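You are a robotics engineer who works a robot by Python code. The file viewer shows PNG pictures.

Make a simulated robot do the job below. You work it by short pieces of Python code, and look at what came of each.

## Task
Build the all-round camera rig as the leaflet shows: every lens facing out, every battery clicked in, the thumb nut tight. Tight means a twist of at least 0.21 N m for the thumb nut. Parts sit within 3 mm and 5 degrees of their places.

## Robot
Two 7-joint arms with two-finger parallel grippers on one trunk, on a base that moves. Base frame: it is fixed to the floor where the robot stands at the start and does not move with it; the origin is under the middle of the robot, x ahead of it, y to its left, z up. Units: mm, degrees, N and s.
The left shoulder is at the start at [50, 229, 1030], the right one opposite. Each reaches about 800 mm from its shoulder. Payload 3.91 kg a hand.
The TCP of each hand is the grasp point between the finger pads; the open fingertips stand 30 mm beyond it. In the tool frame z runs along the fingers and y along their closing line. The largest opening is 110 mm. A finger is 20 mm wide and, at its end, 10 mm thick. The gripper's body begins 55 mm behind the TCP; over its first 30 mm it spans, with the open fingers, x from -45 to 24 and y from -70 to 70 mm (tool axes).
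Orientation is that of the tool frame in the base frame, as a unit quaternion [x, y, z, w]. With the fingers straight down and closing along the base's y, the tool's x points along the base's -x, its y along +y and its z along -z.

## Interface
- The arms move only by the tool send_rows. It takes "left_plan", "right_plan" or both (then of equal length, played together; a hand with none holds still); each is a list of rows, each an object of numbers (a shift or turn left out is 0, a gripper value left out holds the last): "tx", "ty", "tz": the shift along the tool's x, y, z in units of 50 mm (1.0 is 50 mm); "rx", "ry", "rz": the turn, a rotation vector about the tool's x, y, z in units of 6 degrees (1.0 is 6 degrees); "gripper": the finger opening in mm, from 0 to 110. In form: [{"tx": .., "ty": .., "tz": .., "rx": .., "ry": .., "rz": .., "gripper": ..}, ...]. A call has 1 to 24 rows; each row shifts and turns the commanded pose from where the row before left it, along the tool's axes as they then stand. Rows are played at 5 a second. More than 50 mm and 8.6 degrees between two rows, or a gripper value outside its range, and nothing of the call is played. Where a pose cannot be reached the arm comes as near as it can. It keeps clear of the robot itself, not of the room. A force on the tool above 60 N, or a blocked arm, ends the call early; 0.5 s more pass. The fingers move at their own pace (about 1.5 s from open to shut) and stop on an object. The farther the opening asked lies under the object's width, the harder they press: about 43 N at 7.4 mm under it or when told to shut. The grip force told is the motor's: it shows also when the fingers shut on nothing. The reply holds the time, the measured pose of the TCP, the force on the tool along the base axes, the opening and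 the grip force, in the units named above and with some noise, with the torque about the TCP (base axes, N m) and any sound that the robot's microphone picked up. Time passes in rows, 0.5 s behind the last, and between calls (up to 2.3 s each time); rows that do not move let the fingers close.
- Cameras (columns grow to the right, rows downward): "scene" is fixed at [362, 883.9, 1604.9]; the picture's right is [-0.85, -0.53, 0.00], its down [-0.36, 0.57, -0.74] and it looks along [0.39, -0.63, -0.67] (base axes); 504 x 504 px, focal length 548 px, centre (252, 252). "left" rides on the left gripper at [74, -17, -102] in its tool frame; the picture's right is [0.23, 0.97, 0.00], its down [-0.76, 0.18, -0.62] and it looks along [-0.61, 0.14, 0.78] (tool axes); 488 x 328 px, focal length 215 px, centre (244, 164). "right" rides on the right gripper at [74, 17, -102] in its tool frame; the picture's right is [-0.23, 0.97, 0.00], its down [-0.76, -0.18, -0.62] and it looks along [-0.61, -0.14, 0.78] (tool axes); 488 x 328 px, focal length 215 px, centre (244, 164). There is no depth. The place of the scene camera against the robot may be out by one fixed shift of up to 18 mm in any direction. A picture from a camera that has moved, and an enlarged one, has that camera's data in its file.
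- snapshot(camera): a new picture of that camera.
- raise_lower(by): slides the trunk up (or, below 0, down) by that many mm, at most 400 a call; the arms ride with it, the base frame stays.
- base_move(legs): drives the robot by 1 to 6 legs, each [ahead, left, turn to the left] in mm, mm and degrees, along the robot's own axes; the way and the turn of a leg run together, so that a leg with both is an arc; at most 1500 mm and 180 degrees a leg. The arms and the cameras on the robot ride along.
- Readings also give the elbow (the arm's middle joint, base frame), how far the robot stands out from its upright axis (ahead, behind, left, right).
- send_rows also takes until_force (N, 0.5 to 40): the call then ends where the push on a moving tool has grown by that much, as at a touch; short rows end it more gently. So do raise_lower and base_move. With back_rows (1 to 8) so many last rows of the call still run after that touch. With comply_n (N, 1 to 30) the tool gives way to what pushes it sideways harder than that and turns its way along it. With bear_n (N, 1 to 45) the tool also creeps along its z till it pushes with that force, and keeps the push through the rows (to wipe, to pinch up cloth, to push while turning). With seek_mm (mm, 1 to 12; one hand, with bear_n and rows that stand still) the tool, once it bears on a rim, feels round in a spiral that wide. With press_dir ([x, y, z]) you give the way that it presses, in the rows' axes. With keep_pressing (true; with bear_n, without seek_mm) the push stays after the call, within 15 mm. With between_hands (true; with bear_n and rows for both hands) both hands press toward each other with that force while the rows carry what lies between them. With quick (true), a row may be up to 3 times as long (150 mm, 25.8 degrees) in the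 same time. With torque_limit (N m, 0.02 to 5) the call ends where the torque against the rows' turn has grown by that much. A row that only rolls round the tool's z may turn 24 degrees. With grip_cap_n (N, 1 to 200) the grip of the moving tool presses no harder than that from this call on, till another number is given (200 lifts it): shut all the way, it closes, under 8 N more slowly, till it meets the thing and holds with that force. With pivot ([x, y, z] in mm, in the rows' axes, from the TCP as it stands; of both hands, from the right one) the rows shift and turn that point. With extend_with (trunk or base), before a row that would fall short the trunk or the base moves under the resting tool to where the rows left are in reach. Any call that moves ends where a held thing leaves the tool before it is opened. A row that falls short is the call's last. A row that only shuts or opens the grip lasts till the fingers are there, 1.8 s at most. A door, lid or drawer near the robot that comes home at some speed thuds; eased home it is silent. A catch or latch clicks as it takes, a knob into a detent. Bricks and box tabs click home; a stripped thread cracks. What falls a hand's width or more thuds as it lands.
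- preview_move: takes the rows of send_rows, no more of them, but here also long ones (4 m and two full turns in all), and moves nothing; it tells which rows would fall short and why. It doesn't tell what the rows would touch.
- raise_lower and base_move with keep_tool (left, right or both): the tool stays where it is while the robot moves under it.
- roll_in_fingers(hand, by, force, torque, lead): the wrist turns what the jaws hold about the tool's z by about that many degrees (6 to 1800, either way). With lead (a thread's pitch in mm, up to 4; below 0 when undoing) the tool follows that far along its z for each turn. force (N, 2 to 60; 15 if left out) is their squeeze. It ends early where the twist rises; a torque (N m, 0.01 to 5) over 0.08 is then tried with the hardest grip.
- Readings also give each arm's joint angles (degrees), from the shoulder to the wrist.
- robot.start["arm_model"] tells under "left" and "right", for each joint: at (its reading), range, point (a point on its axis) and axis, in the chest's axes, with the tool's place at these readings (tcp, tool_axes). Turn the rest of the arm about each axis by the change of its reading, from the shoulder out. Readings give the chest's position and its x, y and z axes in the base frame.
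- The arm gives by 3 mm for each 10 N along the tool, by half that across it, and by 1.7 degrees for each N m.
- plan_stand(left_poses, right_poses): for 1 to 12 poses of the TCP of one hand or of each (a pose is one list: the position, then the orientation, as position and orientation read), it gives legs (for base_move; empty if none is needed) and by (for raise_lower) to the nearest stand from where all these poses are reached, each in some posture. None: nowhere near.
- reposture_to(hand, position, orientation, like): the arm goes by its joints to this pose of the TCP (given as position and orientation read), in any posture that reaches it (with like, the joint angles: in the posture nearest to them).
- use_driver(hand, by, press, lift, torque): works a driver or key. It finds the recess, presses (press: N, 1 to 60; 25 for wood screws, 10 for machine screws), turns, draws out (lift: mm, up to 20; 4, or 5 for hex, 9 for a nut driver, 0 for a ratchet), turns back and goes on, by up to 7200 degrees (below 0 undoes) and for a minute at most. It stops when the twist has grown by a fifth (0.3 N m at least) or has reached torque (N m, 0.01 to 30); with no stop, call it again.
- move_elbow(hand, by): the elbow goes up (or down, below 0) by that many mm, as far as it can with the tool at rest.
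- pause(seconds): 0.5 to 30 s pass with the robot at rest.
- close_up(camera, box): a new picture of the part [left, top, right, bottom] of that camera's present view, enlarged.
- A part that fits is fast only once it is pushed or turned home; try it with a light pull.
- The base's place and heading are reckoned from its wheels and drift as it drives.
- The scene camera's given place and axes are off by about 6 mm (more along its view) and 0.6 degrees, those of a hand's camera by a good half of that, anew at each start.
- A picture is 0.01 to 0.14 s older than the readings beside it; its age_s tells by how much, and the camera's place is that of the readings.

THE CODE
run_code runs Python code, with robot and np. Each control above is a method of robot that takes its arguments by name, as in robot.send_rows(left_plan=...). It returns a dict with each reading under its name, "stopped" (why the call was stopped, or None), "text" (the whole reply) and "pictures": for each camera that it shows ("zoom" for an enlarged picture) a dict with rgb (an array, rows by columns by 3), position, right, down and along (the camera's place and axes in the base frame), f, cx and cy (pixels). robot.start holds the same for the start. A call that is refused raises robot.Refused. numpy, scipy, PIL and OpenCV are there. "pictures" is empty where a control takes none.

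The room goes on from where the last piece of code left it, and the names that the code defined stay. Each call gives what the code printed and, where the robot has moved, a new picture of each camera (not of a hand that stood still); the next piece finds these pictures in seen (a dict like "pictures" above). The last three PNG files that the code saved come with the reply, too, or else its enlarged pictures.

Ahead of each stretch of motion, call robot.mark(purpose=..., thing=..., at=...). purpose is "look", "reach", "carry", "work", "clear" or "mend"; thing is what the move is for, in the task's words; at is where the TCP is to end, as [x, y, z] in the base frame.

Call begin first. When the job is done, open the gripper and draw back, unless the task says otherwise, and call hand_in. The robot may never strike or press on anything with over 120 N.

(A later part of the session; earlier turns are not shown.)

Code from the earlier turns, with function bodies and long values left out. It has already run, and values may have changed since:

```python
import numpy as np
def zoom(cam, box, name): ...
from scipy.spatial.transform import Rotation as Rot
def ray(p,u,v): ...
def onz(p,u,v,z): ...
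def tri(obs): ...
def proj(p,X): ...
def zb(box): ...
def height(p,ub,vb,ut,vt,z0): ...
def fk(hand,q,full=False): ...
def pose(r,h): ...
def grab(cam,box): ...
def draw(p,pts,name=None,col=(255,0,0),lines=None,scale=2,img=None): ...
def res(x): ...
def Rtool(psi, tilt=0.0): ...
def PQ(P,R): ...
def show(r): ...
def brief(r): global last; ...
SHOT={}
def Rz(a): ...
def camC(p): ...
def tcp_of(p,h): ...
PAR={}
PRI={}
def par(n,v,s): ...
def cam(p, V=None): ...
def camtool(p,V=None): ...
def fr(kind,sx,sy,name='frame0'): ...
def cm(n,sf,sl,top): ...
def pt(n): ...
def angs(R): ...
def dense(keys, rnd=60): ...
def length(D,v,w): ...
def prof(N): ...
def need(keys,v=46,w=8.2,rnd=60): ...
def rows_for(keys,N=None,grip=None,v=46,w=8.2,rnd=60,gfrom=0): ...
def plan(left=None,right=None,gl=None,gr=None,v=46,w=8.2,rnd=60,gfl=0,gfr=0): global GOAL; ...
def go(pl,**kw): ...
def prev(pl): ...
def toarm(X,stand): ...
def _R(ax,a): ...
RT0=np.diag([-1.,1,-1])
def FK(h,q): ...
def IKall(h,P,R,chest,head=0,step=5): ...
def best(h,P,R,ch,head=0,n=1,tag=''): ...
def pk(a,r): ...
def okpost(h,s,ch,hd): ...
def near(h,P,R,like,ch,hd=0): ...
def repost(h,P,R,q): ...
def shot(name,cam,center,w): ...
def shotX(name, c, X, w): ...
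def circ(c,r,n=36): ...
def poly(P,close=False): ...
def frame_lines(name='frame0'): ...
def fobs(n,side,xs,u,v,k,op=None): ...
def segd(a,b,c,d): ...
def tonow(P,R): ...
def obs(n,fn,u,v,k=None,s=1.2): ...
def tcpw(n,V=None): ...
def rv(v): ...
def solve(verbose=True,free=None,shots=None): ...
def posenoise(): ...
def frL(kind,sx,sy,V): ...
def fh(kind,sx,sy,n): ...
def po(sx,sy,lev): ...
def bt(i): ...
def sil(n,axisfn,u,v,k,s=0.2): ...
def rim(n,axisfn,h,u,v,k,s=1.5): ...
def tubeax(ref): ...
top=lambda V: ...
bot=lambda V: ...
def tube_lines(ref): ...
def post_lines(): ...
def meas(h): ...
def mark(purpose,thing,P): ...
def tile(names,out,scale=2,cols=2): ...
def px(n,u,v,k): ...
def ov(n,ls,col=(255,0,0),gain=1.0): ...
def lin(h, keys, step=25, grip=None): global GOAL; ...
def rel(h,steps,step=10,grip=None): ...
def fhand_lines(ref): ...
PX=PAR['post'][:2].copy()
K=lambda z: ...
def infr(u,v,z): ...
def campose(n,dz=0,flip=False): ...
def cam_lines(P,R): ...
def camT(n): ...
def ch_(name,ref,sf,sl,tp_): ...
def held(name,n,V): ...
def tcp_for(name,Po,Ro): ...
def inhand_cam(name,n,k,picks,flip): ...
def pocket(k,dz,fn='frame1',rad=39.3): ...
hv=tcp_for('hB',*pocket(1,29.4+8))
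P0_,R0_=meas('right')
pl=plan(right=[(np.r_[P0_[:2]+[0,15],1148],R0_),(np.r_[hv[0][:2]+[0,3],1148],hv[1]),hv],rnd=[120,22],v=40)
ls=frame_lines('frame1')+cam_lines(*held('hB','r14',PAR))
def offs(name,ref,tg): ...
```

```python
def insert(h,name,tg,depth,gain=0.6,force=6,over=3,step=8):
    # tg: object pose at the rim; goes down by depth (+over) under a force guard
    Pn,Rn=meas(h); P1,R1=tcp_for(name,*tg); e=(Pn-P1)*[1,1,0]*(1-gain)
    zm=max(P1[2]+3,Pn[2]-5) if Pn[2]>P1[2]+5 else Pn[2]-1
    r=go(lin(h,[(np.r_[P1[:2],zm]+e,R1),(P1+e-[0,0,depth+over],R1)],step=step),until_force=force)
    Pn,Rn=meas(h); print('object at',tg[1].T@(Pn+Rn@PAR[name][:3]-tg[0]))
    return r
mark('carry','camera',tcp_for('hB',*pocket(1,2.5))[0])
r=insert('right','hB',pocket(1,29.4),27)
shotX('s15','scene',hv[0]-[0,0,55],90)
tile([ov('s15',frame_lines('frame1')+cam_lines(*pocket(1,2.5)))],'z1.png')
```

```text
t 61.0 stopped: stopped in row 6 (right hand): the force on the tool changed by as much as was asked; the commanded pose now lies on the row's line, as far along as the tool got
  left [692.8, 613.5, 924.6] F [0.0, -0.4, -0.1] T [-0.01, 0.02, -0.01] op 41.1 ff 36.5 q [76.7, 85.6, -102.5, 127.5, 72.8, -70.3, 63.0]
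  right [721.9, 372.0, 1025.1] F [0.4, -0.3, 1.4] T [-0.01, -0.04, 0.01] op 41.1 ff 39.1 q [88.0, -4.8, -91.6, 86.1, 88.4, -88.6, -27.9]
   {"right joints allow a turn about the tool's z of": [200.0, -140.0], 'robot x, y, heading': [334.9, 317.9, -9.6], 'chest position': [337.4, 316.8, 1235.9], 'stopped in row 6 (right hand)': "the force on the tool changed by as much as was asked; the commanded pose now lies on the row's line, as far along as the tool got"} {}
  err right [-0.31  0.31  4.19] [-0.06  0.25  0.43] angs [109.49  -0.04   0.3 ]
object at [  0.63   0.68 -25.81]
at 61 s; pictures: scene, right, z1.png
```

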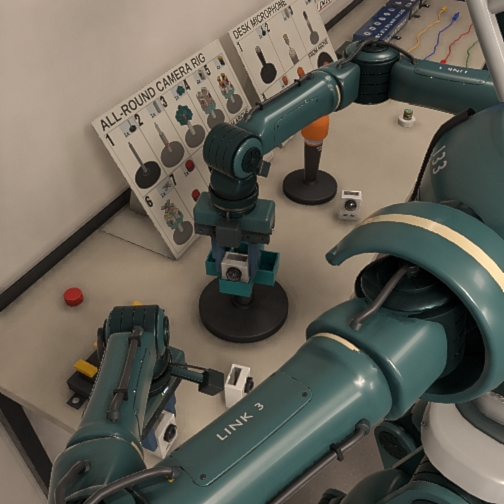

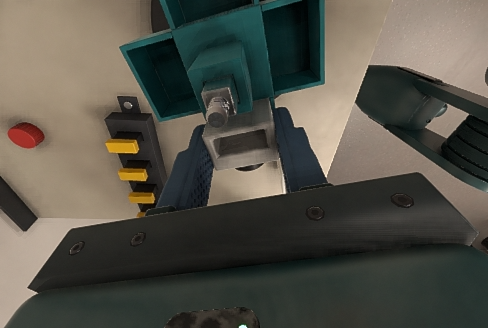

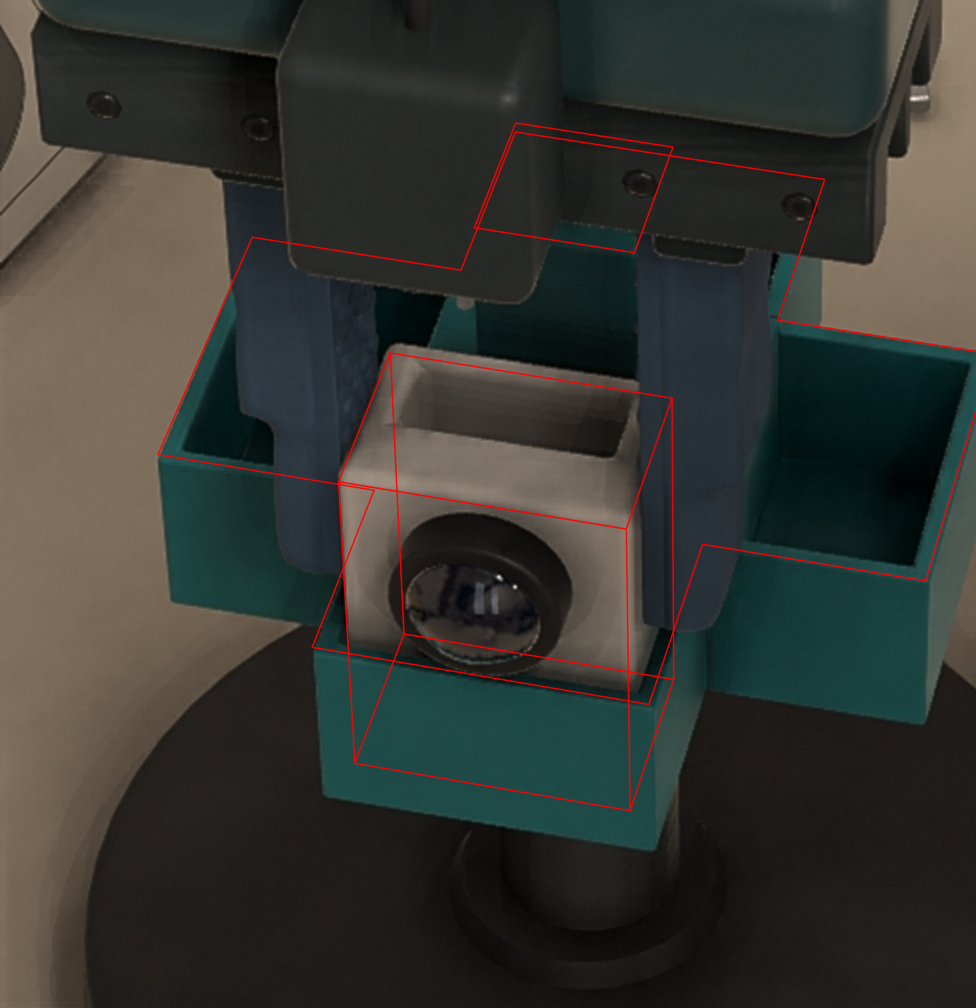

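```python
def trace(pl):
    out={}
    for k,rows in pl.items():
        h=k[:-5]; P,R=meas(h); L=[(P,R)]
        for r in rows:
            P=P+R@np.array([r['tx'],r['ty'],r['tz']])*50; R=R@rv(np.array([r['rx'],r['ry'],r['rz']])*6); L.append((P,R))
        out[h]=L
    return out
def showpath(pl):
    t=trace(pl); N=len(next(iter(t.values())))
    for i in range(N): print(i,*['%s %s %.0f'%(h[0],np.round(L[i][0]).astype(int),angs(L[i][1])[0]) for h,L in t.items()], 'd %.0f'%np.linalg.norm(t['left'][i][0]-t['right'][i][0]) if len(t)==2 else '')
Pr0,Rr0=meas('right'); Pl0,Rl0=meas('left')
mark('clear','camera',Pr0+[0,0,80])
last=robot.send_rows(right_plan=[dict(gripper=57)])
hA=campose('A',45); hv=tcp_for('hD',*pocket(2,29.4+7))
pl=plan(right=[(Pr0+[0,0,92],Rr0),(np.r_[hA[0][:2]+[0,10],1090],hA[1]),hA],left=[(np.r_[Pl0[:2]+[0,-10],1115],Rl0),(np.r_[hv[0][:2]+[-4,0],1115],hv[1]),hv],rnd=[28,28],v=40)
showpath(pl); prev(pl)
```

```text
0 l [692 618 924] 8 r [ 720  375 1024] 109 d 264
1 l [692 617 938] 8 r [ 720  375 1039] 109 d 263
2 l [692 615 965] 8 r [ 720  375 1069] 109 d 263
3 l [692 614 999] 8 r [ 720  371 1106] 110 d 267
4 l [ 692  612 1032] 8 r [ 717  337 1114] 110 d 288
5 l [ 692  610 1066] 8 r [ 713  299 1111] 111 d 315
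6 l [ 692  606 1099] 8 r [ 710  262 1108] 111 d 345
7 l [ 692  579 1115] 9 r [ 707  225 1106] 112 d 354
8 l [ 692  545 1115] 11 r [ 703  188 1103] 113 d 358
9 l [ 692  511 1115] 12 r [ 700  151 1100] 113 d 361
10 l [ 692  478 1115] 13 r [ 697  114 1098] 114 d 365
11 l [ 692  444 1115] 14 r [ 693   76 1095] 115 d 368
12 l [ 693  410 1115] 16 r [ 690   39 1092] 115 d 372
13 l [ 693  376 1115] 17 r [ 687    8 1076] 116 d 371
14 l [ 693  343 1114] 18 r [ 687    2 1040] 116 d 349
15 l [ 694  325 1090] 19 r [ 687   -1 1005] 116 d 337
16 l [ 696  325 1069] 19 r [687  -3 981] 116 d 339
17 l [ 697  325 1059] 19 r [687  -4 970] 116 d 341
17 rows: every row is in reach
at 62 s; pictures: scene, right
```

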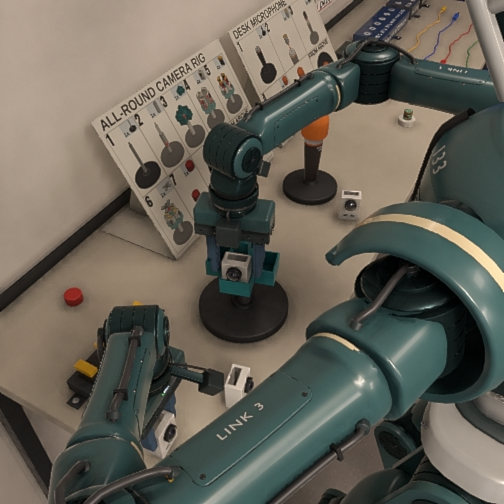

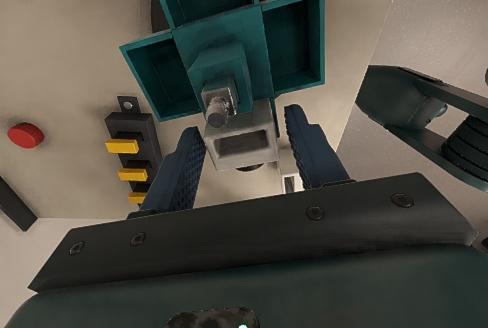

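```python
mark('carry','camera',tcp_for('hD',*pocket(2,3.5))[0])
r=go(pl)
shotX('l16','left',np.r_[PX,1000]+Rz(199)@np.array([25,0,0]),260); shotX('r16','right',camT('A')[0]+[0,0,35],150)
ls=frame_lines('frame1')+cam_lines(*held('hD','l16',PAR))
tile([ov('l16',ls,gain=1.3),ov('r16',cam_lines(*camT('A')))],'z1.png')
```

```text
t 65.5 stopped: None
  left [699.6, 321.5, 1059.1] F [-0.2, -0.5, -1.0] T [0.02, -0.04, -0.03] op 41.1 ff 36.4 q [93.1, 29.3, -90.1, 117.9, 93.0, -90.0, 117.1]
  right [687.9, -6.3, 970.5] F [-0.2, -0.3, 0.0] T [-0.01, 0.0, 0.0] op 56.8 ff 0.0 q [78.5, 61.5, -90.1, 115.4, 80.6, -83.1, -70.8]
   {"left joints allow a turn about the tool's z of": [280.0, -50.0], "right joints allow a turn about the tool's z of": [240.0, -100.0], 'robot x, y, heading': [334.9, 317.9, -9.6], 'chest position': [336.6, 318.0, 1232.8]} {}
  err left [1.34 0.7  0.28] [-0.01  0.04  0.08] angs [18.91  0.02 -0.03]
  err right [-0.34  0.95  0.73] [ 0.02  0.03 -0.09] angs [115.73   0.03   0.02]
at 65 s; pictures: scene, right, left, z1.png
```

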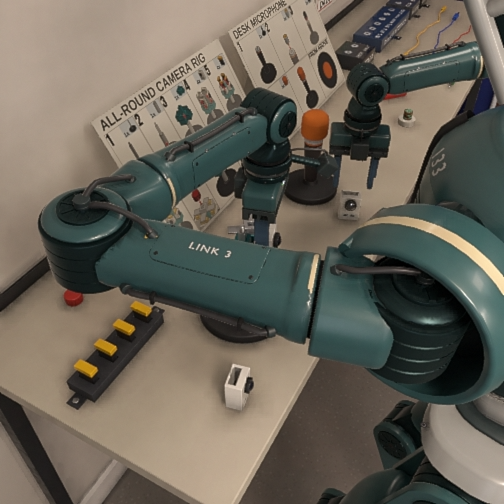

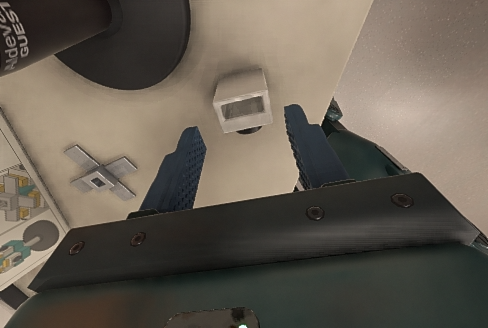

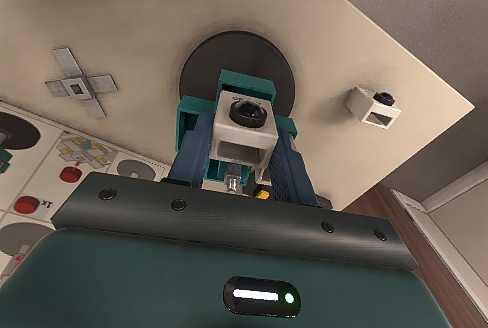

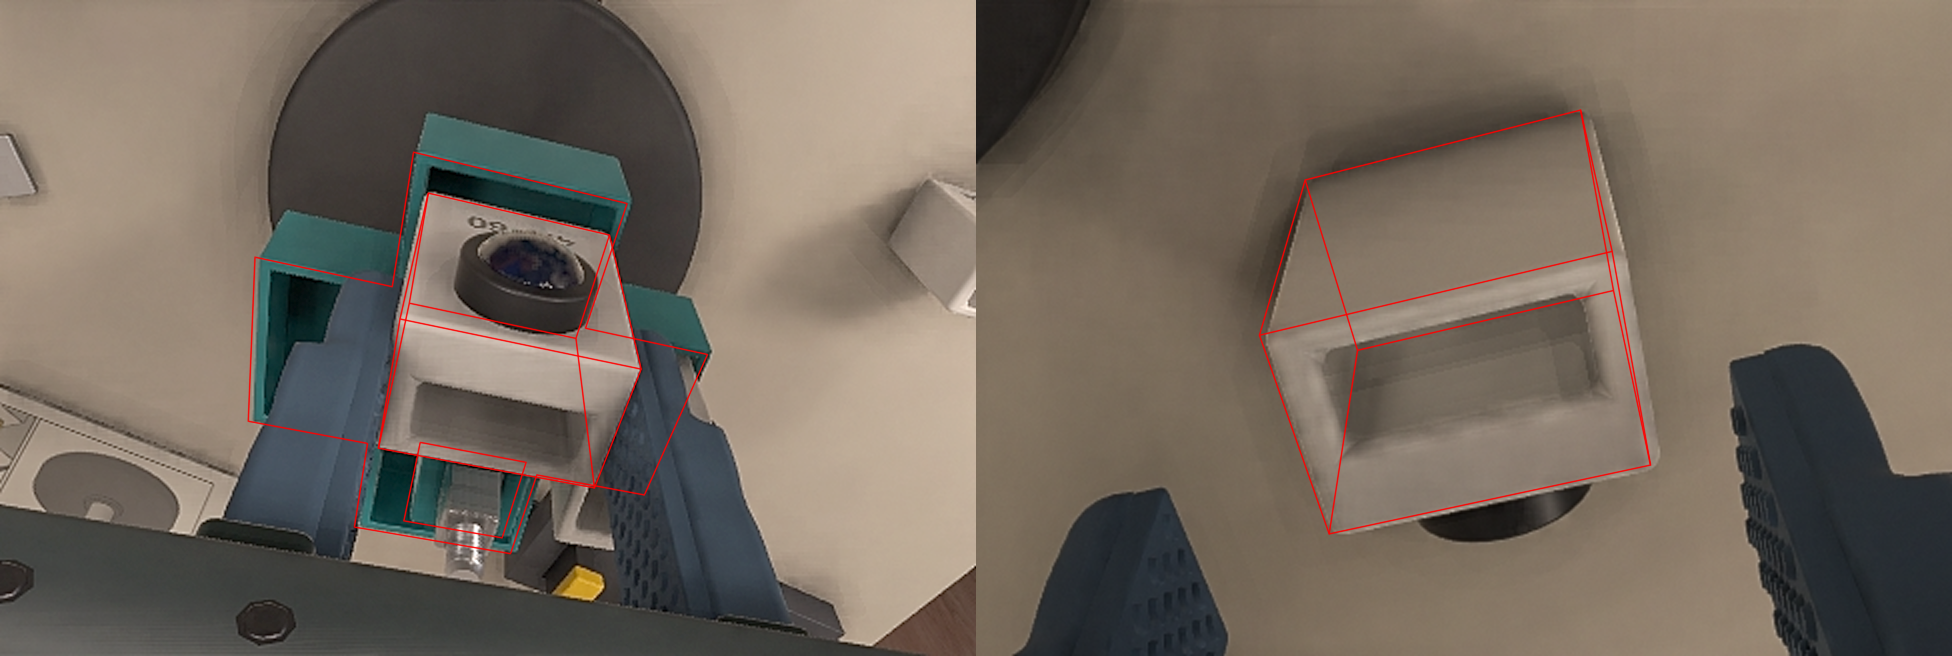

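```python
def align(n,k,picks,s=1.5):
    for kind,sx,sy,u,v in picks: obs(n,fr(kind,sx,sy,'frame1'),u,v,k,s=s)
    posenoise(); e='e_%s_%s'%(SHOT[n]['cam'],SHOT[n]['t']); PRI[e]=(PRI[e][0],np.array([1.0]*3+[.15,.15,.4]))
    solve([e],free=[e],shots=[n])
align('l16',0,[('X',-1,-1,415,153),('X',-1,1,631,205),('Xb',-1,-1,427,113),('Xb',-1,1,619,157),('Y',-1,-1,258,259),('Yb',-1,-1,286,210),('Y',-1,1,712,354),('Yb',-1,1,692,298),('Y',1,-1,252,421),('X',1,1,516,552)])
offs('hD','l16',pocket(2,29.4))
r=insert('left','hD',pocket(2,29.4),26,gain=0.8)
```

```text
e_left_65.5 [ 0.51 -0.69 -0.18 -0.   -0.05 -0.28] +- [0.38 0.33 0.66 0.14 0.14 0.22]
rms l16:0.4/0.9
offset in target axes [-1.53  0.01  6.96] rot [ 0.05  0.03 -0.18]
t 67.7 stopped: stopped in row 5 (left hand): the force on the tool changed by as much as was asked; the commanded pose now lies on the row's line, as far along as the tool got
  left [697.0, 320.0, 1027.5] F [0.4, 0.2, 0.9] T [-0.01, -0.04, 0.01] op 41.1 ff 36.9 q [89.5, 29.1, -93.6, 118.2, 87.7, -86.8, 117.7]
  right [687.7, -5.2, 969.7] F [0.7, 0.3, -0.2] T [0.02, 0.01, 0.0] op 56.8 ff 0.0 q [77.9, 61.4, -90.5, 115.3, 80.0, -82.4, -70.6]
   {"left joints allow a turn about the tool's z of": [290.0, -50.0], 'robot x, y, heading': [334.9, 317.9, -9.6], 'chest position': [336.3, 316.8, 1238.0], 'stopped in row 5 (left hand)': "the force on the tool changed by as much as was asked; the commanded pose now lies on the row's line, as far along as the tool got"} {}
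  err left [-1.32 -0.47  4.24] [-0.05 -0.05  0.14] angs [18.98  0.1  -0.09]
object at [  1.07   0.08 -24.76]
at 68 s; pictures: scene, left
```

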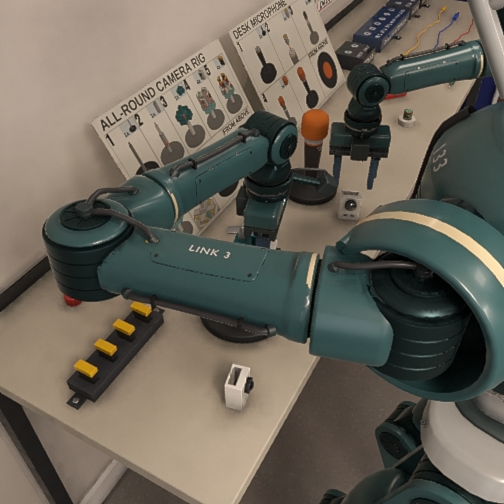

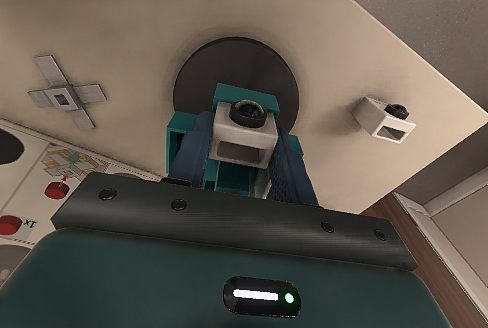

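```python
ZERO=dict(tx=0.0)
def pad(rows,N,front=0): 
    rows=[dict(ZERO) for _ in range(front)]+list(rows); return rows+[dict(ZERO) for _ in range(N-len(rows))]
Pl0,Rl0=meas('left'); gA=campose('A'); gA=(gA[0]+gA[1][:,1]*0.3,gA[1])
mark('clear','camera',Pl0+[0,0,80])
last=robot.send_rows(left_plan=[dict(gripper=57)])
mark('reach','camera',gA[0])
r=go(plan(left=[(Pl0+[0,0,72],Rl0)],right=[gA],v=26))
shot('r17','right',(240,120),150)
tile([ov('r17',cam_lines(*camT('A')))],'z1.png')
```

```text
t 70.0 stopped: None
  left [697.7, 321.6, 1099.5] F [-0.8, 0.5, 0.1] T [-0.02, 0.02, 0.0] op 57.0 ff 0.0 q [96.8, 28.9, -85.8, 117.2, 98.6, -93.8, 117.3]
  right [687.2, -8.1, 925.9] F [1.2, -0.3, -0.1] T [0.0, -0.04, 0.0] op 56.8 ff 0.0 q [73.2, 60.4, -91.8, 112.9, 75.8, -78.2, -71.1]
   {"left joints allow a turn about the tool's z of": [290.0, -90.0], "right joints allow a turn about the tool's z of": [240.0, -100.0], 'robot x, y, heading': [334.9, 317.9, -9.6], 'chest position': [336.5, 317.7, 1232.6]} {}
  err left [1.09 0.42 0.5 ] [-0.05 -0.03 -0.04] angs [18.93  0.12 -0.15]
  err right [-0.4  -0.06  1.03] [ 0.03 -0.01 -0.04] angs [115.78   0.02  -0.02]
at 70 s; pictures: scene, right, left, z1.png
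```

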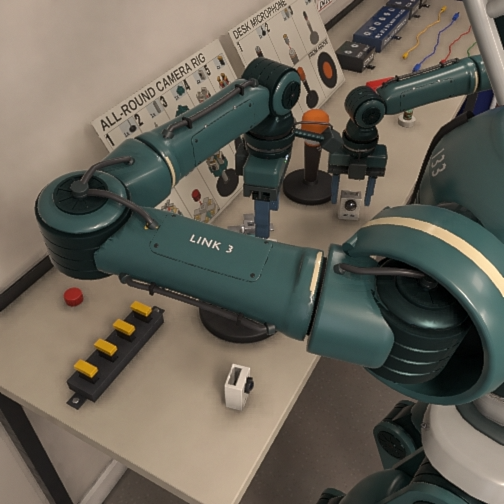

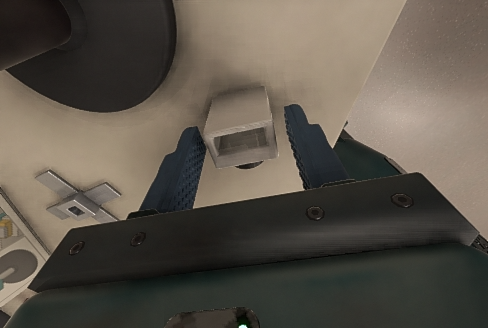

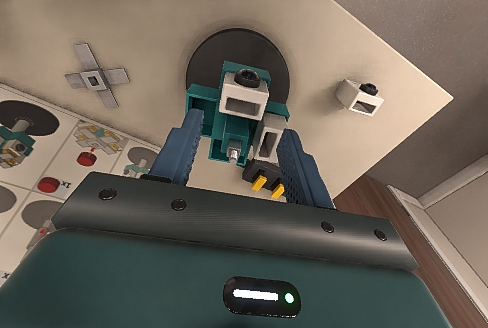

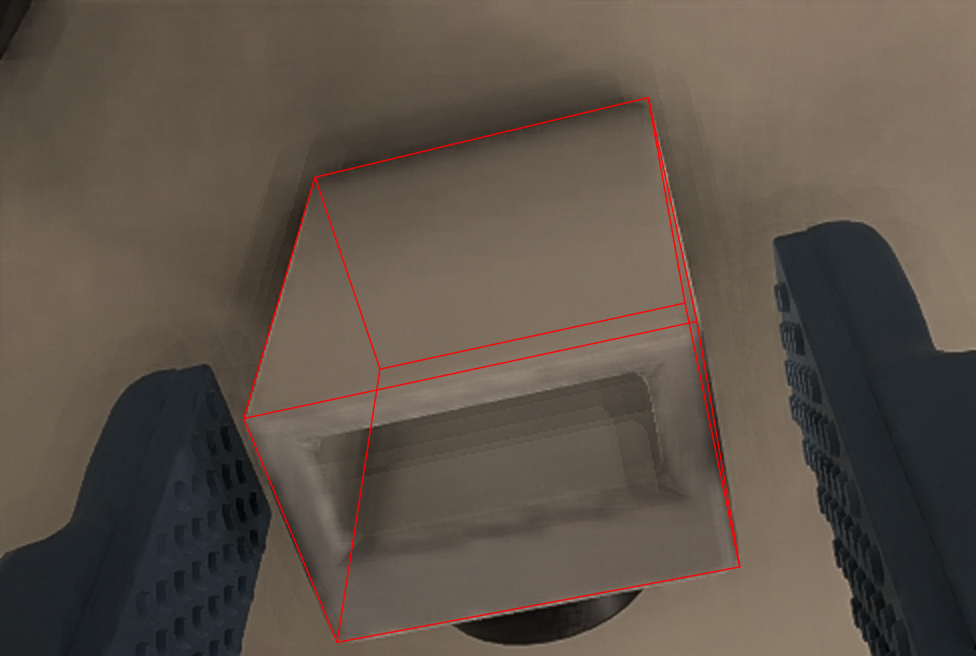

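```python
last=robot.send_rows(right_plan=[dict(gripper=32)]); print(last['right_opening'],last['right_finger_force'])
Pr0,Rr0=meas('right'); Pl0,Rl0=meas('left')
par('hA',[0.3,0,Pr0[2]-PAR['T'][0],0,0,0,0],[2,.25,.7,.3,.3,.3,1e-3])
hv=tcp_for('hA',*pocket(0,29.4+7)); hC=campose('C',45)
pl=plan(right=[(Pr0+[0,10,150],Rtool(110)),(np.array([775,270,1135.]),Rtool(35)),(np.r_[hv[0][:2]+[2,-1],1125],hv[1]),hv],
        left=[(np.array([668,430,1100.]),Rtool(-85)),(hC[0]+[0,0,65],Rtool(-148)),hC],rnd=[70,40,25],v=44,w=8.5)
showpath(pl); prev(pl)
```

```text
40.6 38.5
0 l [ 697  325 1099] 19 r [686  -4 926] 116 d 372
1 l [ 696  328 1099] 16 r [686  -3 937] 115 d 369
2 l [ 694  335 1099] 9 r [686  -1 961] 114 d 364
3 l [ 692  343 1099] 1 r [686   1 990] 113 d 360
4 l [ 689  352 1099] -8 r [ 686    3 1019] 112 d 358
5 l [ 687  360 1099] -16 r [ 689   12 1047] 109 d 352
6 l [ 685  369 1099] -24 r [ 694   29 1070] 104 d 341
7 l [ 682  377 1099] -32 r [ 700   48 1082] 98 d 329
8 l [ 680  385 1099] -41 r [ 707   68 1089] 92 d 318
9 l [ 678  394 1099] -49 r [ 714   88 1094] 87 d 308
10 l [ 675  402 1098] -57 r [ 720  108 1099] 81 d 297
11 l [ 673  410 1096] -65 r [ 727  128 1103] 75 d 288
12 l [ 670  419 1094] -74 r [ 734  148 1108] 70 d 279
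13 l [ 668  427 1091] -82 r [ 741  168 1112] 64 d 270
14 l [ 665  436 1087] -90 r [ 747  188 1117] 58 d 263
15 l [ 662  444 1082] -99 r [ 754  208 1121] 53 d 257
16 l [ 659  453 1076] -107 r [ 761  228 1125] 47 d 252
17 l [ 655  461 1069] -115 r [ 767  248 1130] 41 d 248
18 l [ 652  470 1060] -123 r [ 772  271 1132] 36 d 243
19 l [ 648  478 1051] -132 r [ 774  295 1131] 30 d 236
20 l [ 645  486 1039] -140 r [ 774  323 1128] 24 d 226
21 l [ 643  492 1024] -148 r [ 773  347 1114] 19 d 215
22 l [ 641  496 1002] -156 r [ 772  350 1087] 19 d 213
23 l [641 496 980] -161 r [ 771  350 1069] 19 d 214
24 l [641 496 970] -164 r [ 771  351 1060] 19 d 214
24 rows: every row is in reach
at 71 s; pictures: scene, right
```

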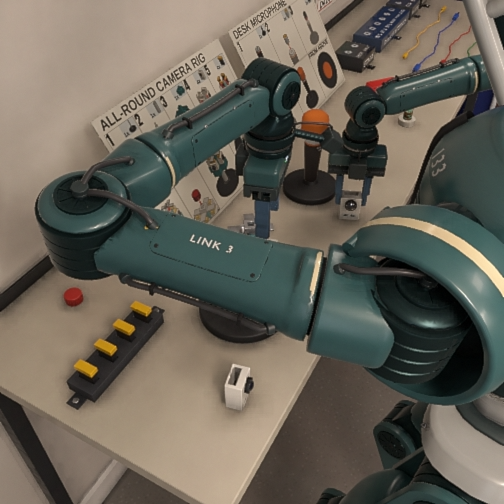

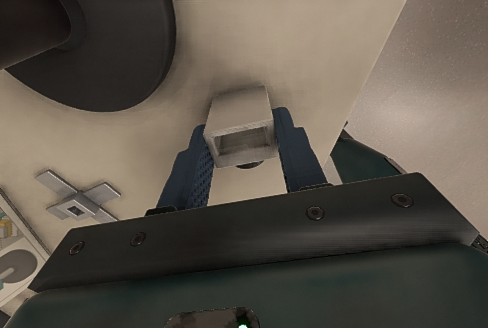

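```python
shot('r18a','right',(240,120),150); zA=Pr0[2]-PAR['T'][0]
mark('carry','camera',tcp_for('hA',*pocket(0,4))[0])
r=go(pl)
shotX('r18','right',np.r_[PX,1000]+Rz(19)@np.array([15,0,0]),260); shotX('l18','left',camT('C')[0]+[0,0,35],150)
ls=frame_lines('frame1')+cam_lines(*held('hA','r18',PAR))
tile([ov('r18',ls,gain=1.3),ov('l18',cam_lines(*camT('C'))),ov('r18a',cam_lines(*held('hA','r18a',PAR)))],'z1.png')
```

```text
t 76.0 stopped: None
  left [642.2, 492.4, 970.7] F [0.1, 1.2, 0.4] T [0.01, 0.01, -0.03] op 57.0 ff 0.0 q [71.5, 66.9, -89.3, 142.4, 72.9, -86.2, -78.3]
  right [773.2, 345.8, 1059.5] F [-0.7, 0.5, -0.7] T [0.0, -0.03, 0.01] op 40.6 ff 39.0 q [92.4, -2.8, -89.7, 78.2, 92.2, -90.5, 52.3]
   {"left joints allow a turn about the tool's z of": [90.0, -250.0], "right joints allow a turn about the tool's z of": [120.0, -220.0], 'robot x, y, heading': [334.9, 317.9, -9.6], 'chest position': [336.2, 317.3, 1232.5]} {}
  err left [-0.63  0.2   1.74] [ 0.3   0.3  -0.13] angs [-163.85    0.21   -0.38]
  err right [ 1.16 -0.95  0.56] [ 0.07 -0.18  0.35] angs [19.25  0.19  0.  ]
at 76 s; pictures: scene, right, left, z1.png
```

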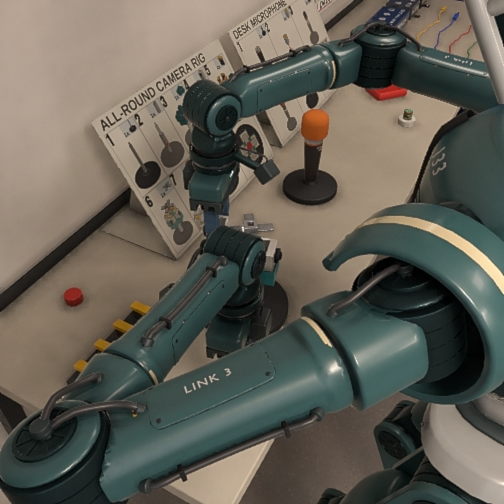

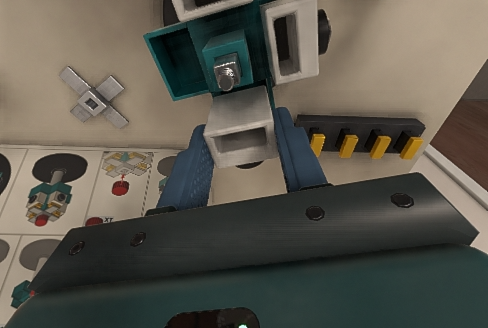

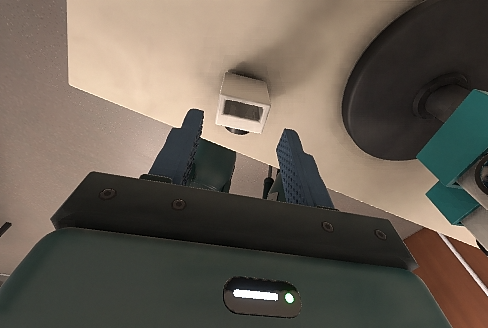

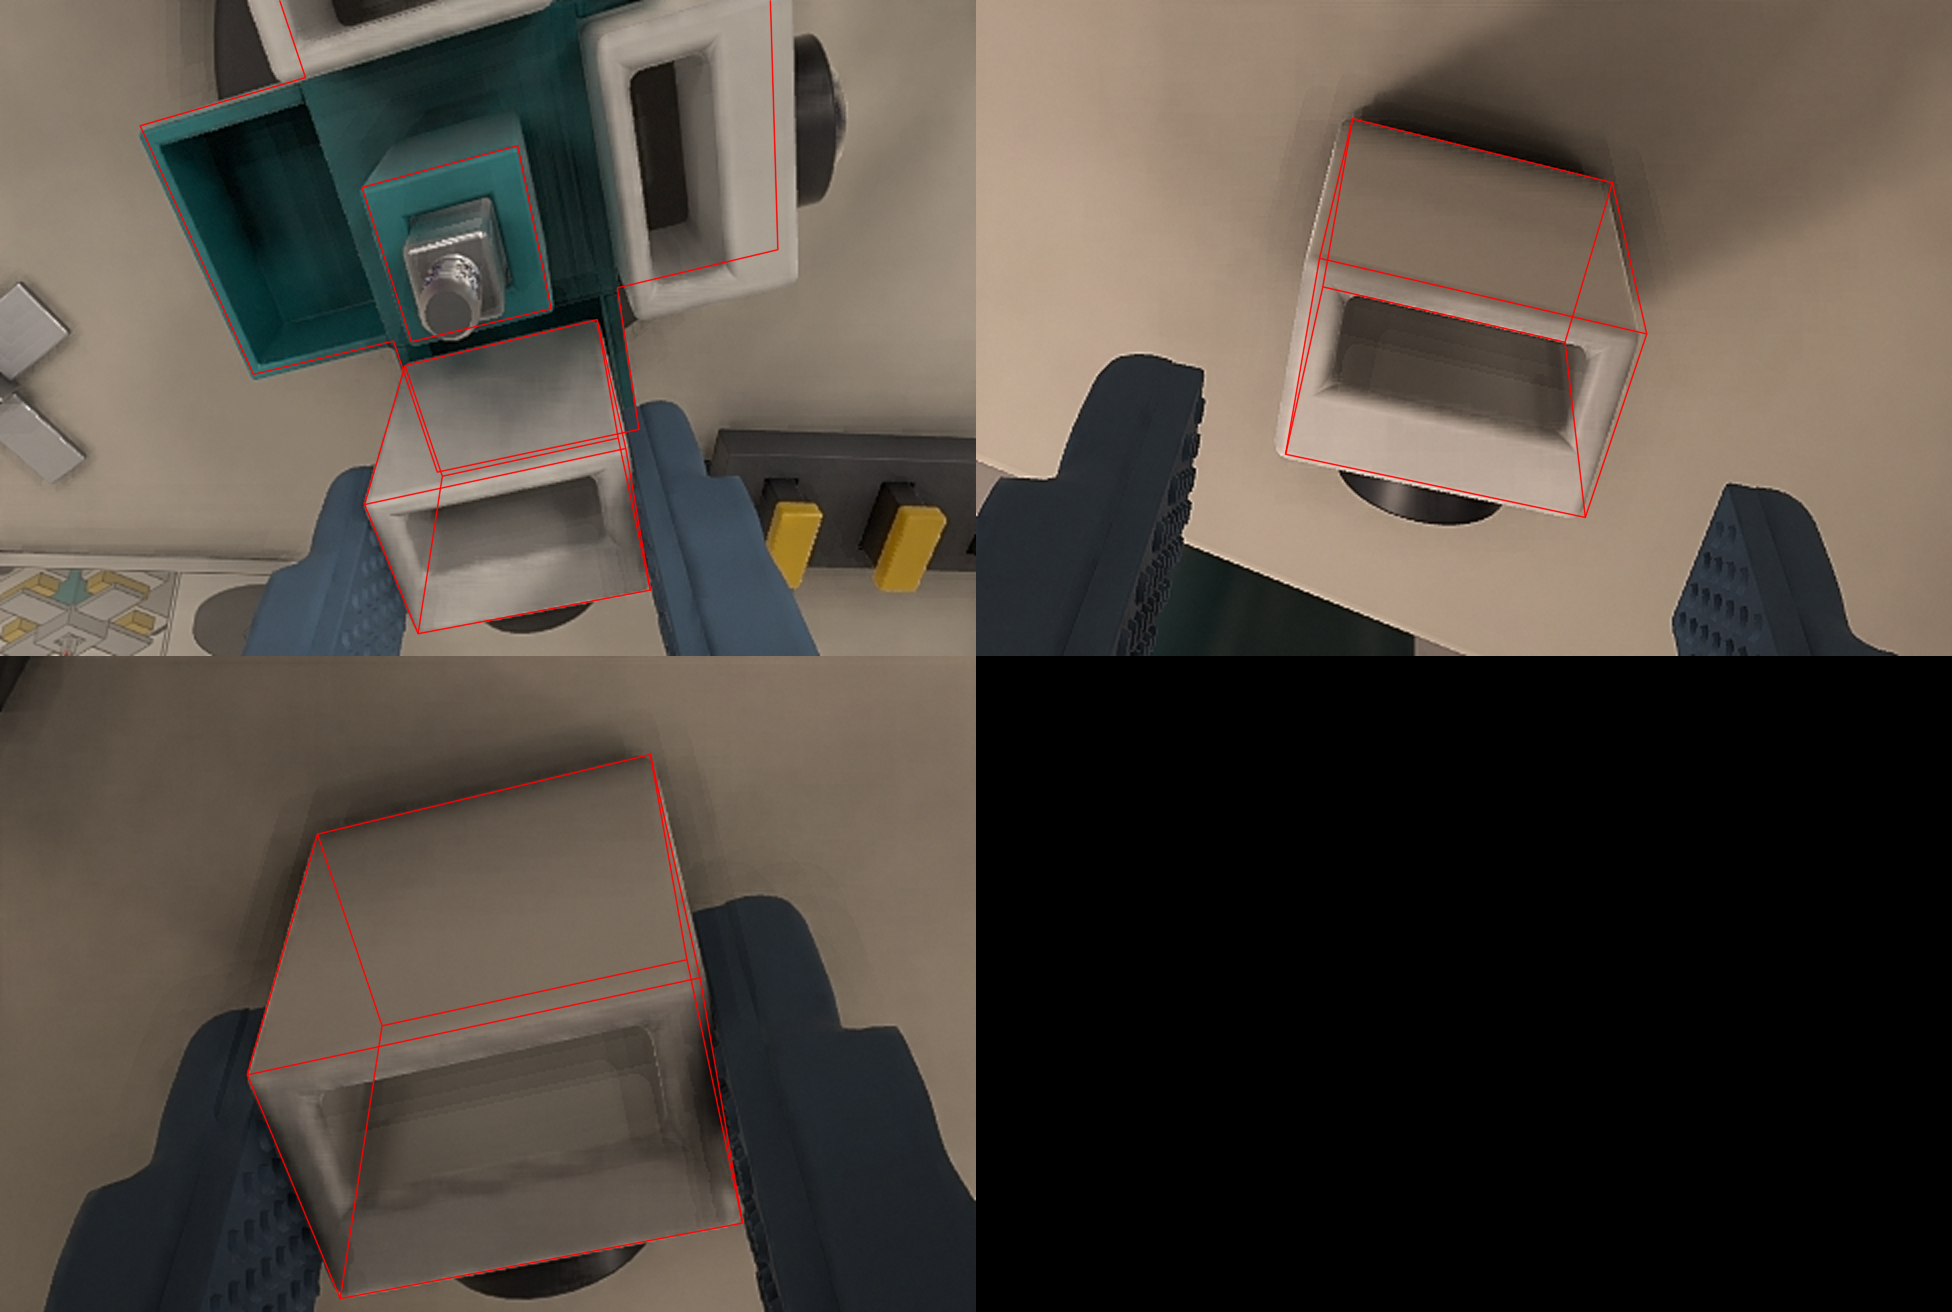

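```python
for sf,sl,tp_,u,v in [(-1,-1,0,317,835),(-1,1,0,652,757),(-1,-1,1,247,1079),(-1,1,1,706,981),(1,1,1,743,1222),(1,-1,1,338,1296)]: obs('r18a',ch_('hA','r18a',sf,sl,tp_),u,v,2,s=3)
solve(['hA'],free=['hA'],shots=['r18a'])
obs('r18',po(0,0,3),448,314,0,s=3)
align('r18',0,[('Y',-1,-1,139,133),('Y',1,-1,254,380),('col',-1,-1,362,194),('col',-1,1,521,151),('col',1,1,552,312)])
offs('hA','r18',pocket(0,29.4))
r=insert('right','hA',pocket(0,29.4),26,gain=0.7)
```

```text
hA [ 0.12  0.03 65.11  0.04  0.02  0.06 -0.  ] +- [0.43 0.2  0.58 0.23 0.27 0.27 0.  ]
rms r18a:0.4/0.9
e_right_76.0 [-0.61 -0.37 -0.58  0.03  0.02 -0.19] +- [0.28 0.29 0.75 0.14 0.14 0.27]
rms r18:0.4/1.0
offset in target axes [ 0.57 -1.37  7.68] rot [ 0.03 -0.23  0.12]
t 78.2 stopped: stopped in row 5 (right hand): the force on the tool changed by as much as was asked; the commanded pose now lies on the row's line, as far along as the tool got
  left [642.2, 492.4, 971.2] F [0.3, -0.1, -0.5] T [0.01, 0.0, -0.02] op 57.0 ff 0.1 q [71.6, 66.9, -89.2, 142.4, 73.0, -86.2, -78.2]
  right [773.4, 346.9, 1028.0] F [-0.4, 0.3, 0.3] T [0.0, -0.04, 0.03] op 40.6 ff 38.5 q [89.1, -3.3, -91.7, 77.5, 89.6, -88.3, 52.6]
   {"right joints allow a turn about the tool's z of": [120.0, -220.0], 'robot x, y, heading': [334.9, 317.9, -9.6], 'chest position': [336.1, 317.3, 1232.4], 'stopped in row 5 (right hand)': "the force on the tool changed by as much as was asked; the commanded pose now lies on the row's line, as far along as the tool got"} {}
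  err right [0.88 1.59 4.33] [-0.14  0.22 -0.21] angs [18.74 -0.23 -0.02]
object at [  1.16   0.73 -24.67]
at 78 s; pictures: scene, right
```

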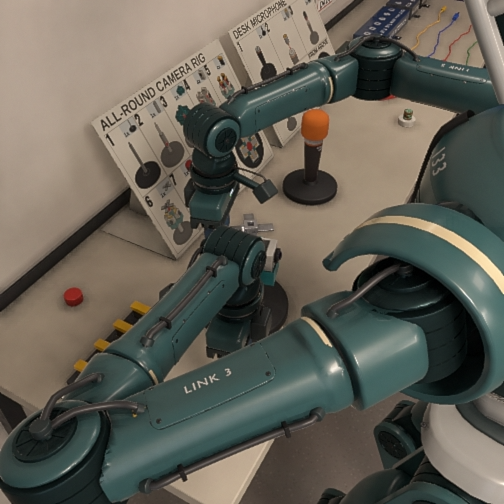

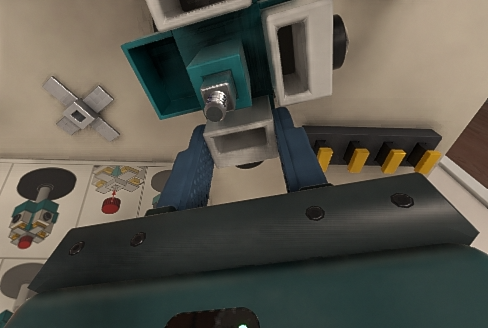

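```python
# cross model from the earlier pictures
par('cross',[840.5,145.8,37.5],[5,5,5]); par('xdim',[13.5,14,47.5,10.5,3.5],[2,2,3,2,1.5])
def xL(kind,sx,sy,V):
    c,h,L,w,t=V['xdim']; q={'hub':(c,c,h),'X':(L,w,t),'Y':(w,L,t)}[kind]; return np.array([sx*q[0],sy*q[1],q[2]])
def xo(kind,sx,sy): return lambda V: np.r_[V['cross'][:2],V['T'][0]]+Rz(V['cross'][2])@xL(kind,sx,sy,V)
for kind,sx,sy,u,v in [('hub',-1,-1,344,936),('hub',-1,1,473,921),('hub',1,1,537,1070),('hub',1,-1,414,1082),('X',-1,-1,294,725),('X',-1,1,399,712),('Y',-1,1,664,908),('Y',1,1,706,1020),('X',1,1,615,1217),('X',1,-1,528,1229),('Y',1,-1,286,1072),('Y',-1,-1,227,963)]: obs('l10c',xo(kind,sx,sy),u,v,2)
for kind,sx,sy,u,v in [('hub',1,-1,509,160),('hub',-1,-1,657,151),('hub',-1,1,669,244),('X',1,-1,331,229),('X',1,1,337,304),('X',-1,-1,837,193),('X',-1,1,851,266),('Y',1,-1,509,89),('Y',-1,-1,622,83)]: obs('s12',xo(kind,sx,sy),u,v,0,s=1.5)
solve(['cross','xdim'],free=['cross','xdim'],shots=['l10c','s12'])
def crosspose(dz=0): return np.r_[PAR['cross'][:2],PAR['T'][0]+PAR['xdim'][4]+2.5+30+dz],Rtool(PAR['cross'][2])
Pr0,Rr0=meas('right'); mark('clear','camera',Pr0+[0,0,70])
last=robot.send_rows(right_plan=[dict(gripper=56)])
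hX=crosspose(32); gC=campose('C'); gC=(gC[0]-gC[1][:,1]*0.6,gC[1])
pl=plan(right=[(Pr0+[0,0,80],Rr0),(np.r_[hX[0][:2]+[-5,25],1060],hX[1]),hX],left=[gC],rnd=[20,60],v=42,gr=46,gfr=4)
showpath(pl); prev(pl)
```

```text
cross [839.56 146.4   38.09] +- [0.26 0.26 0.17]
xdim [13.58 14.74 47.45 10.58  3.74] +- [0.14 0.52 0.15 0.15 0.48]
rms l10c:0.6/1.7 s12:0.5/1.3
0 l [641 496 972] -164 r [ 772  352 1028] 19 d 203
1 l [641 496 970] -164 r [ 772  352 1043] 19 d 208
2 l [641 496 966] -164 r [ 772  352 1074] 19 d 223
3 l [641 496 962] -164 r [ 776  339 1104] 20 d 252
4 l [641 496 957] -164 r [ 789  303 1095] 24 d 279
5 l [641 496 952] -164 r [ 801  268 1086] 28 d 309
6 l [641 496 948] -164 r [ 813  232 1076] 32 d 340
7 l [641 496 943] -164 r [ 825  198 1063] 35 d 370
8 l [641 496 938] -164 r [ 833  173 1036] 37 d 389
9 l [641 496 933] -164 r [ 837  160 1000] 38 d 395
10 l [641 496 929] -164 r [838 153 964] 38 d 397
11 l [641 496 926] -164 r [839 149 941] 38 d 400
12 l [641 496 925] -164 r [840 146 929] 38 d 402
12 rows: every row is in reach
at 79 s; pictures: scene, right
```

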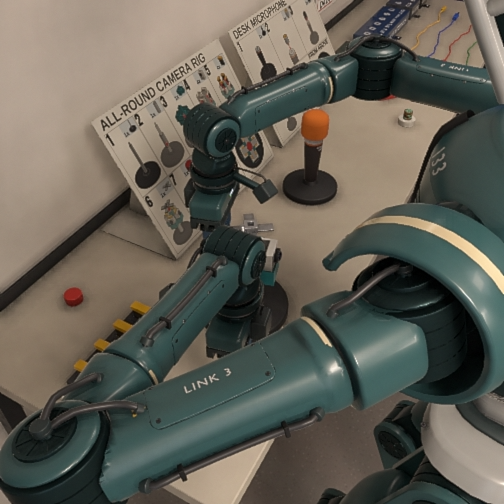

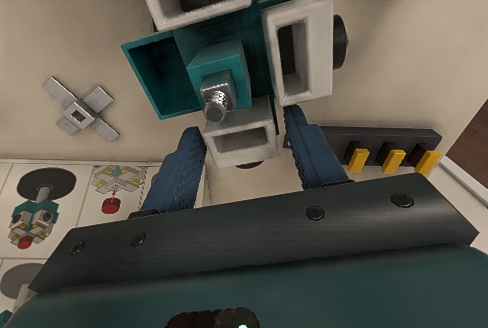

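```python
mark('reach','camera and cross',gC[0])
r=go(pl); print(last['right_elbow'])
shot('l19','left',(245,122),150); shotX('r19','right',np.r_[PAR['cross'][:2],868],200)
def cross_lines(f=xo):
    g=lambda k,a,b:f(k,a,b)(PAR); C=[(1,1),(-1,1),(-1,-1),(1,-1)]
    return sum([poly([g(k,*c) for c in C],True) for k in ('hub','X','Y')],[])
tile([ov('l19',cam_lines(*camT('C'))),ov('r19',cross_lines())],'z1.png')
```

```text
t 81.7 stopped: None
  left [641.8, 491.0, 925.1] F [0.1, 0.0, 0.4] T [-0.01, -0.03, 0.03] op 57.0 ff 0.0 q [65.1, 65.7, -93.5, 138.9, 63.2, -80.8, -78.5]
  right [839.4, 142.9, 930.1] F [0.2, 0.1, -0.5] T [0.01, 0.03, 0.02] op 46.1 ff 0.1 q [79.1, 20.7, -94.3, 74.9, 82.3, -79.5, 7.6]
   {"left joints allow a turn about the tool's z of": [100.0, -260.0], "right joints allow a turn about the tool's z of": [160.0, -180.0], 'robot x, y, heading': [334.9, 317.9, -9.6], 'chest position': [335.2, 318.0, 1233.4]} {}
  err left [-1.76 -0.99  0.14] [-0.06  0.05 -0.01] angs [-163.73    0.06    0.04]
  err right [-1.16  0.39  0.05] [0.11 0.07 0.07] angs [38.16  0.02  0.13]
[618.8, -54.9, 1174.7]
at 82 s; pictures: scene, right, left, z1.png
```

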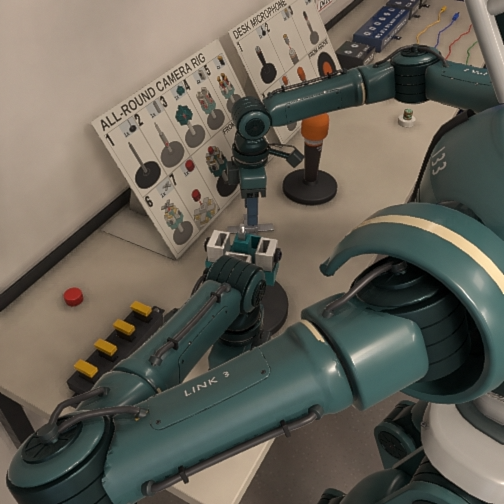

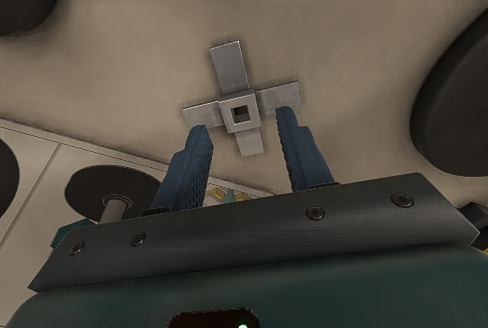

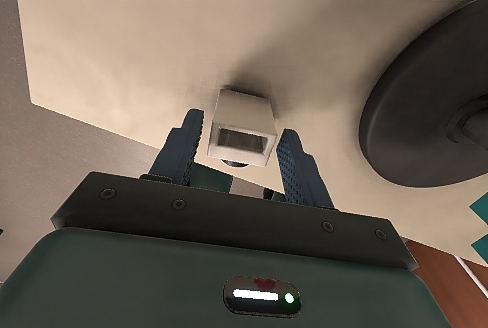

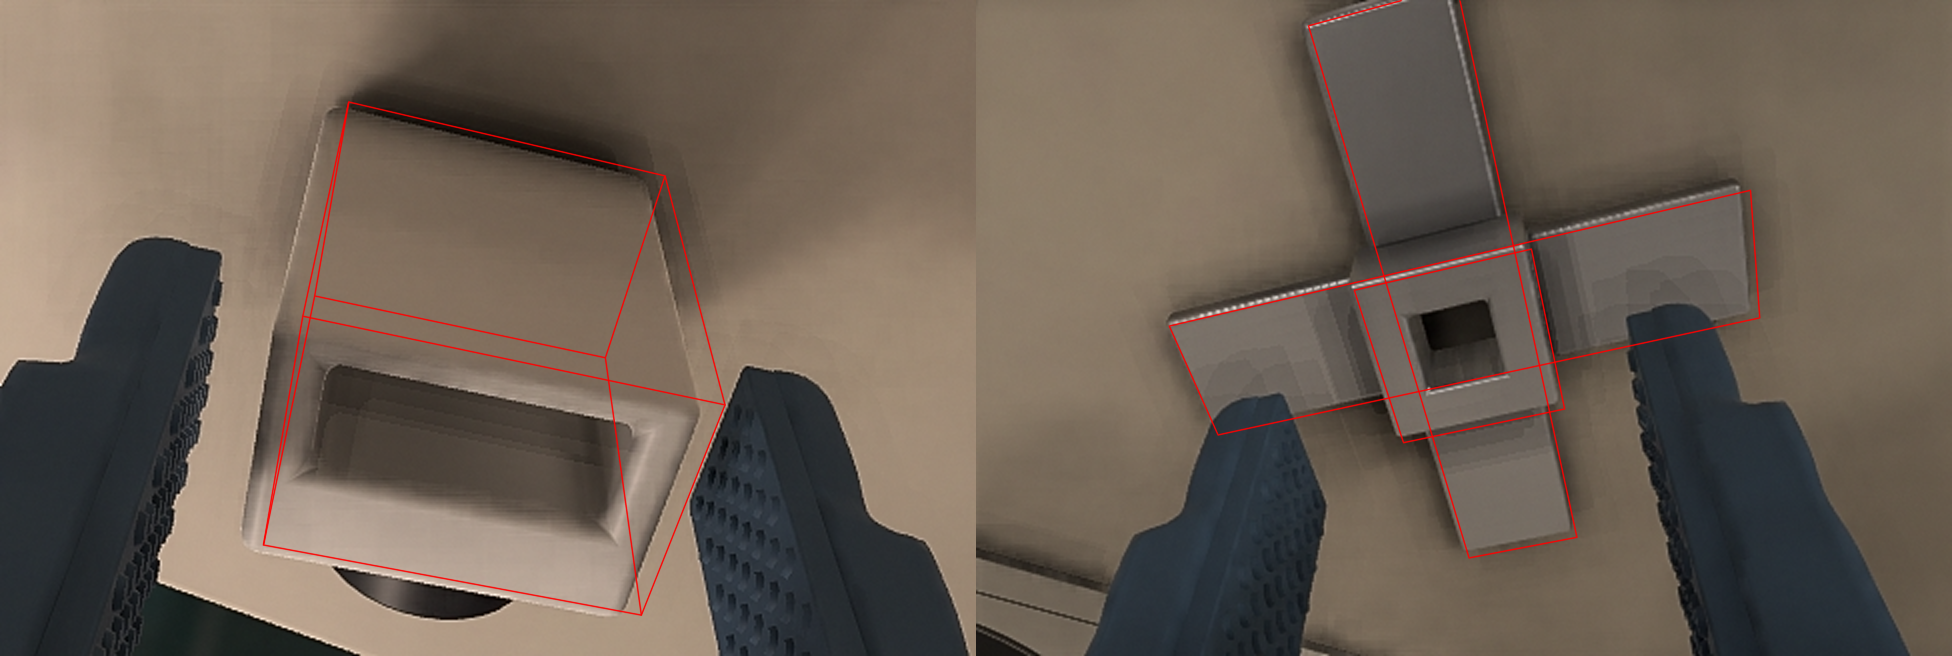

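```python
last=robot.send_rows(left_plan=[dict(gripper=32)]); print(last['left_opening'],last['left_finger_force'])
shot('l20a','left',(245,122),150)
Pl0,Rl0=meas('left')
par('hC',[-0.5,0,Pl0[2]-PAR['T'][0],0,0,0,0],[2,.25,.7,.3,.3,.3,1e-3])
hv=tcp_for('hC',*pocket(3,29.4+7))
pl=plan(left=[(Pl0+[3,0,30],Rl0),(np.array([690,485,1135.]),Rtool(-135)),(np.r_[hv[0][:2]+[1,-4],1148],hv[1]),hv],rnd=[15,80,20],v=42)
showpath(pl); prev(pl)
tile([ov('l20a',cam_lines(*held('hC','l20a',PAR)))],'z1.png')
```

```text
40.9 38.5
0 l [640 495 925] -164 
1 l [641 495 941] -164 
2 l [647 494 972] -161 
3 l [ 657  492 1011] -155 
4 l [ 668  490 1050] -149 
5 l [ 678  484 1087] -141 
6 l [ 688  471 1112] -134 
7 l [ 697  454 1127] -126 
8 l [ 705  434 1136] -118 
9 l [ 712  412 1140] -110 
10 l [ 719  389 1142] -102 
11 l [ 726  365 1143] -94 
12 l [ 733  342 1145] -86 
13 l [ 740  319 1146] -79 
14 l [ 747  298 1134] -71 
15 l [ 746  299 1096] -71 
16 l [ 746  300 1071] -71 
17 l [ 746  301 1059] -71 
17 rows: every row is in reach
at 82 s; pictures: scene, left, z1.png
```

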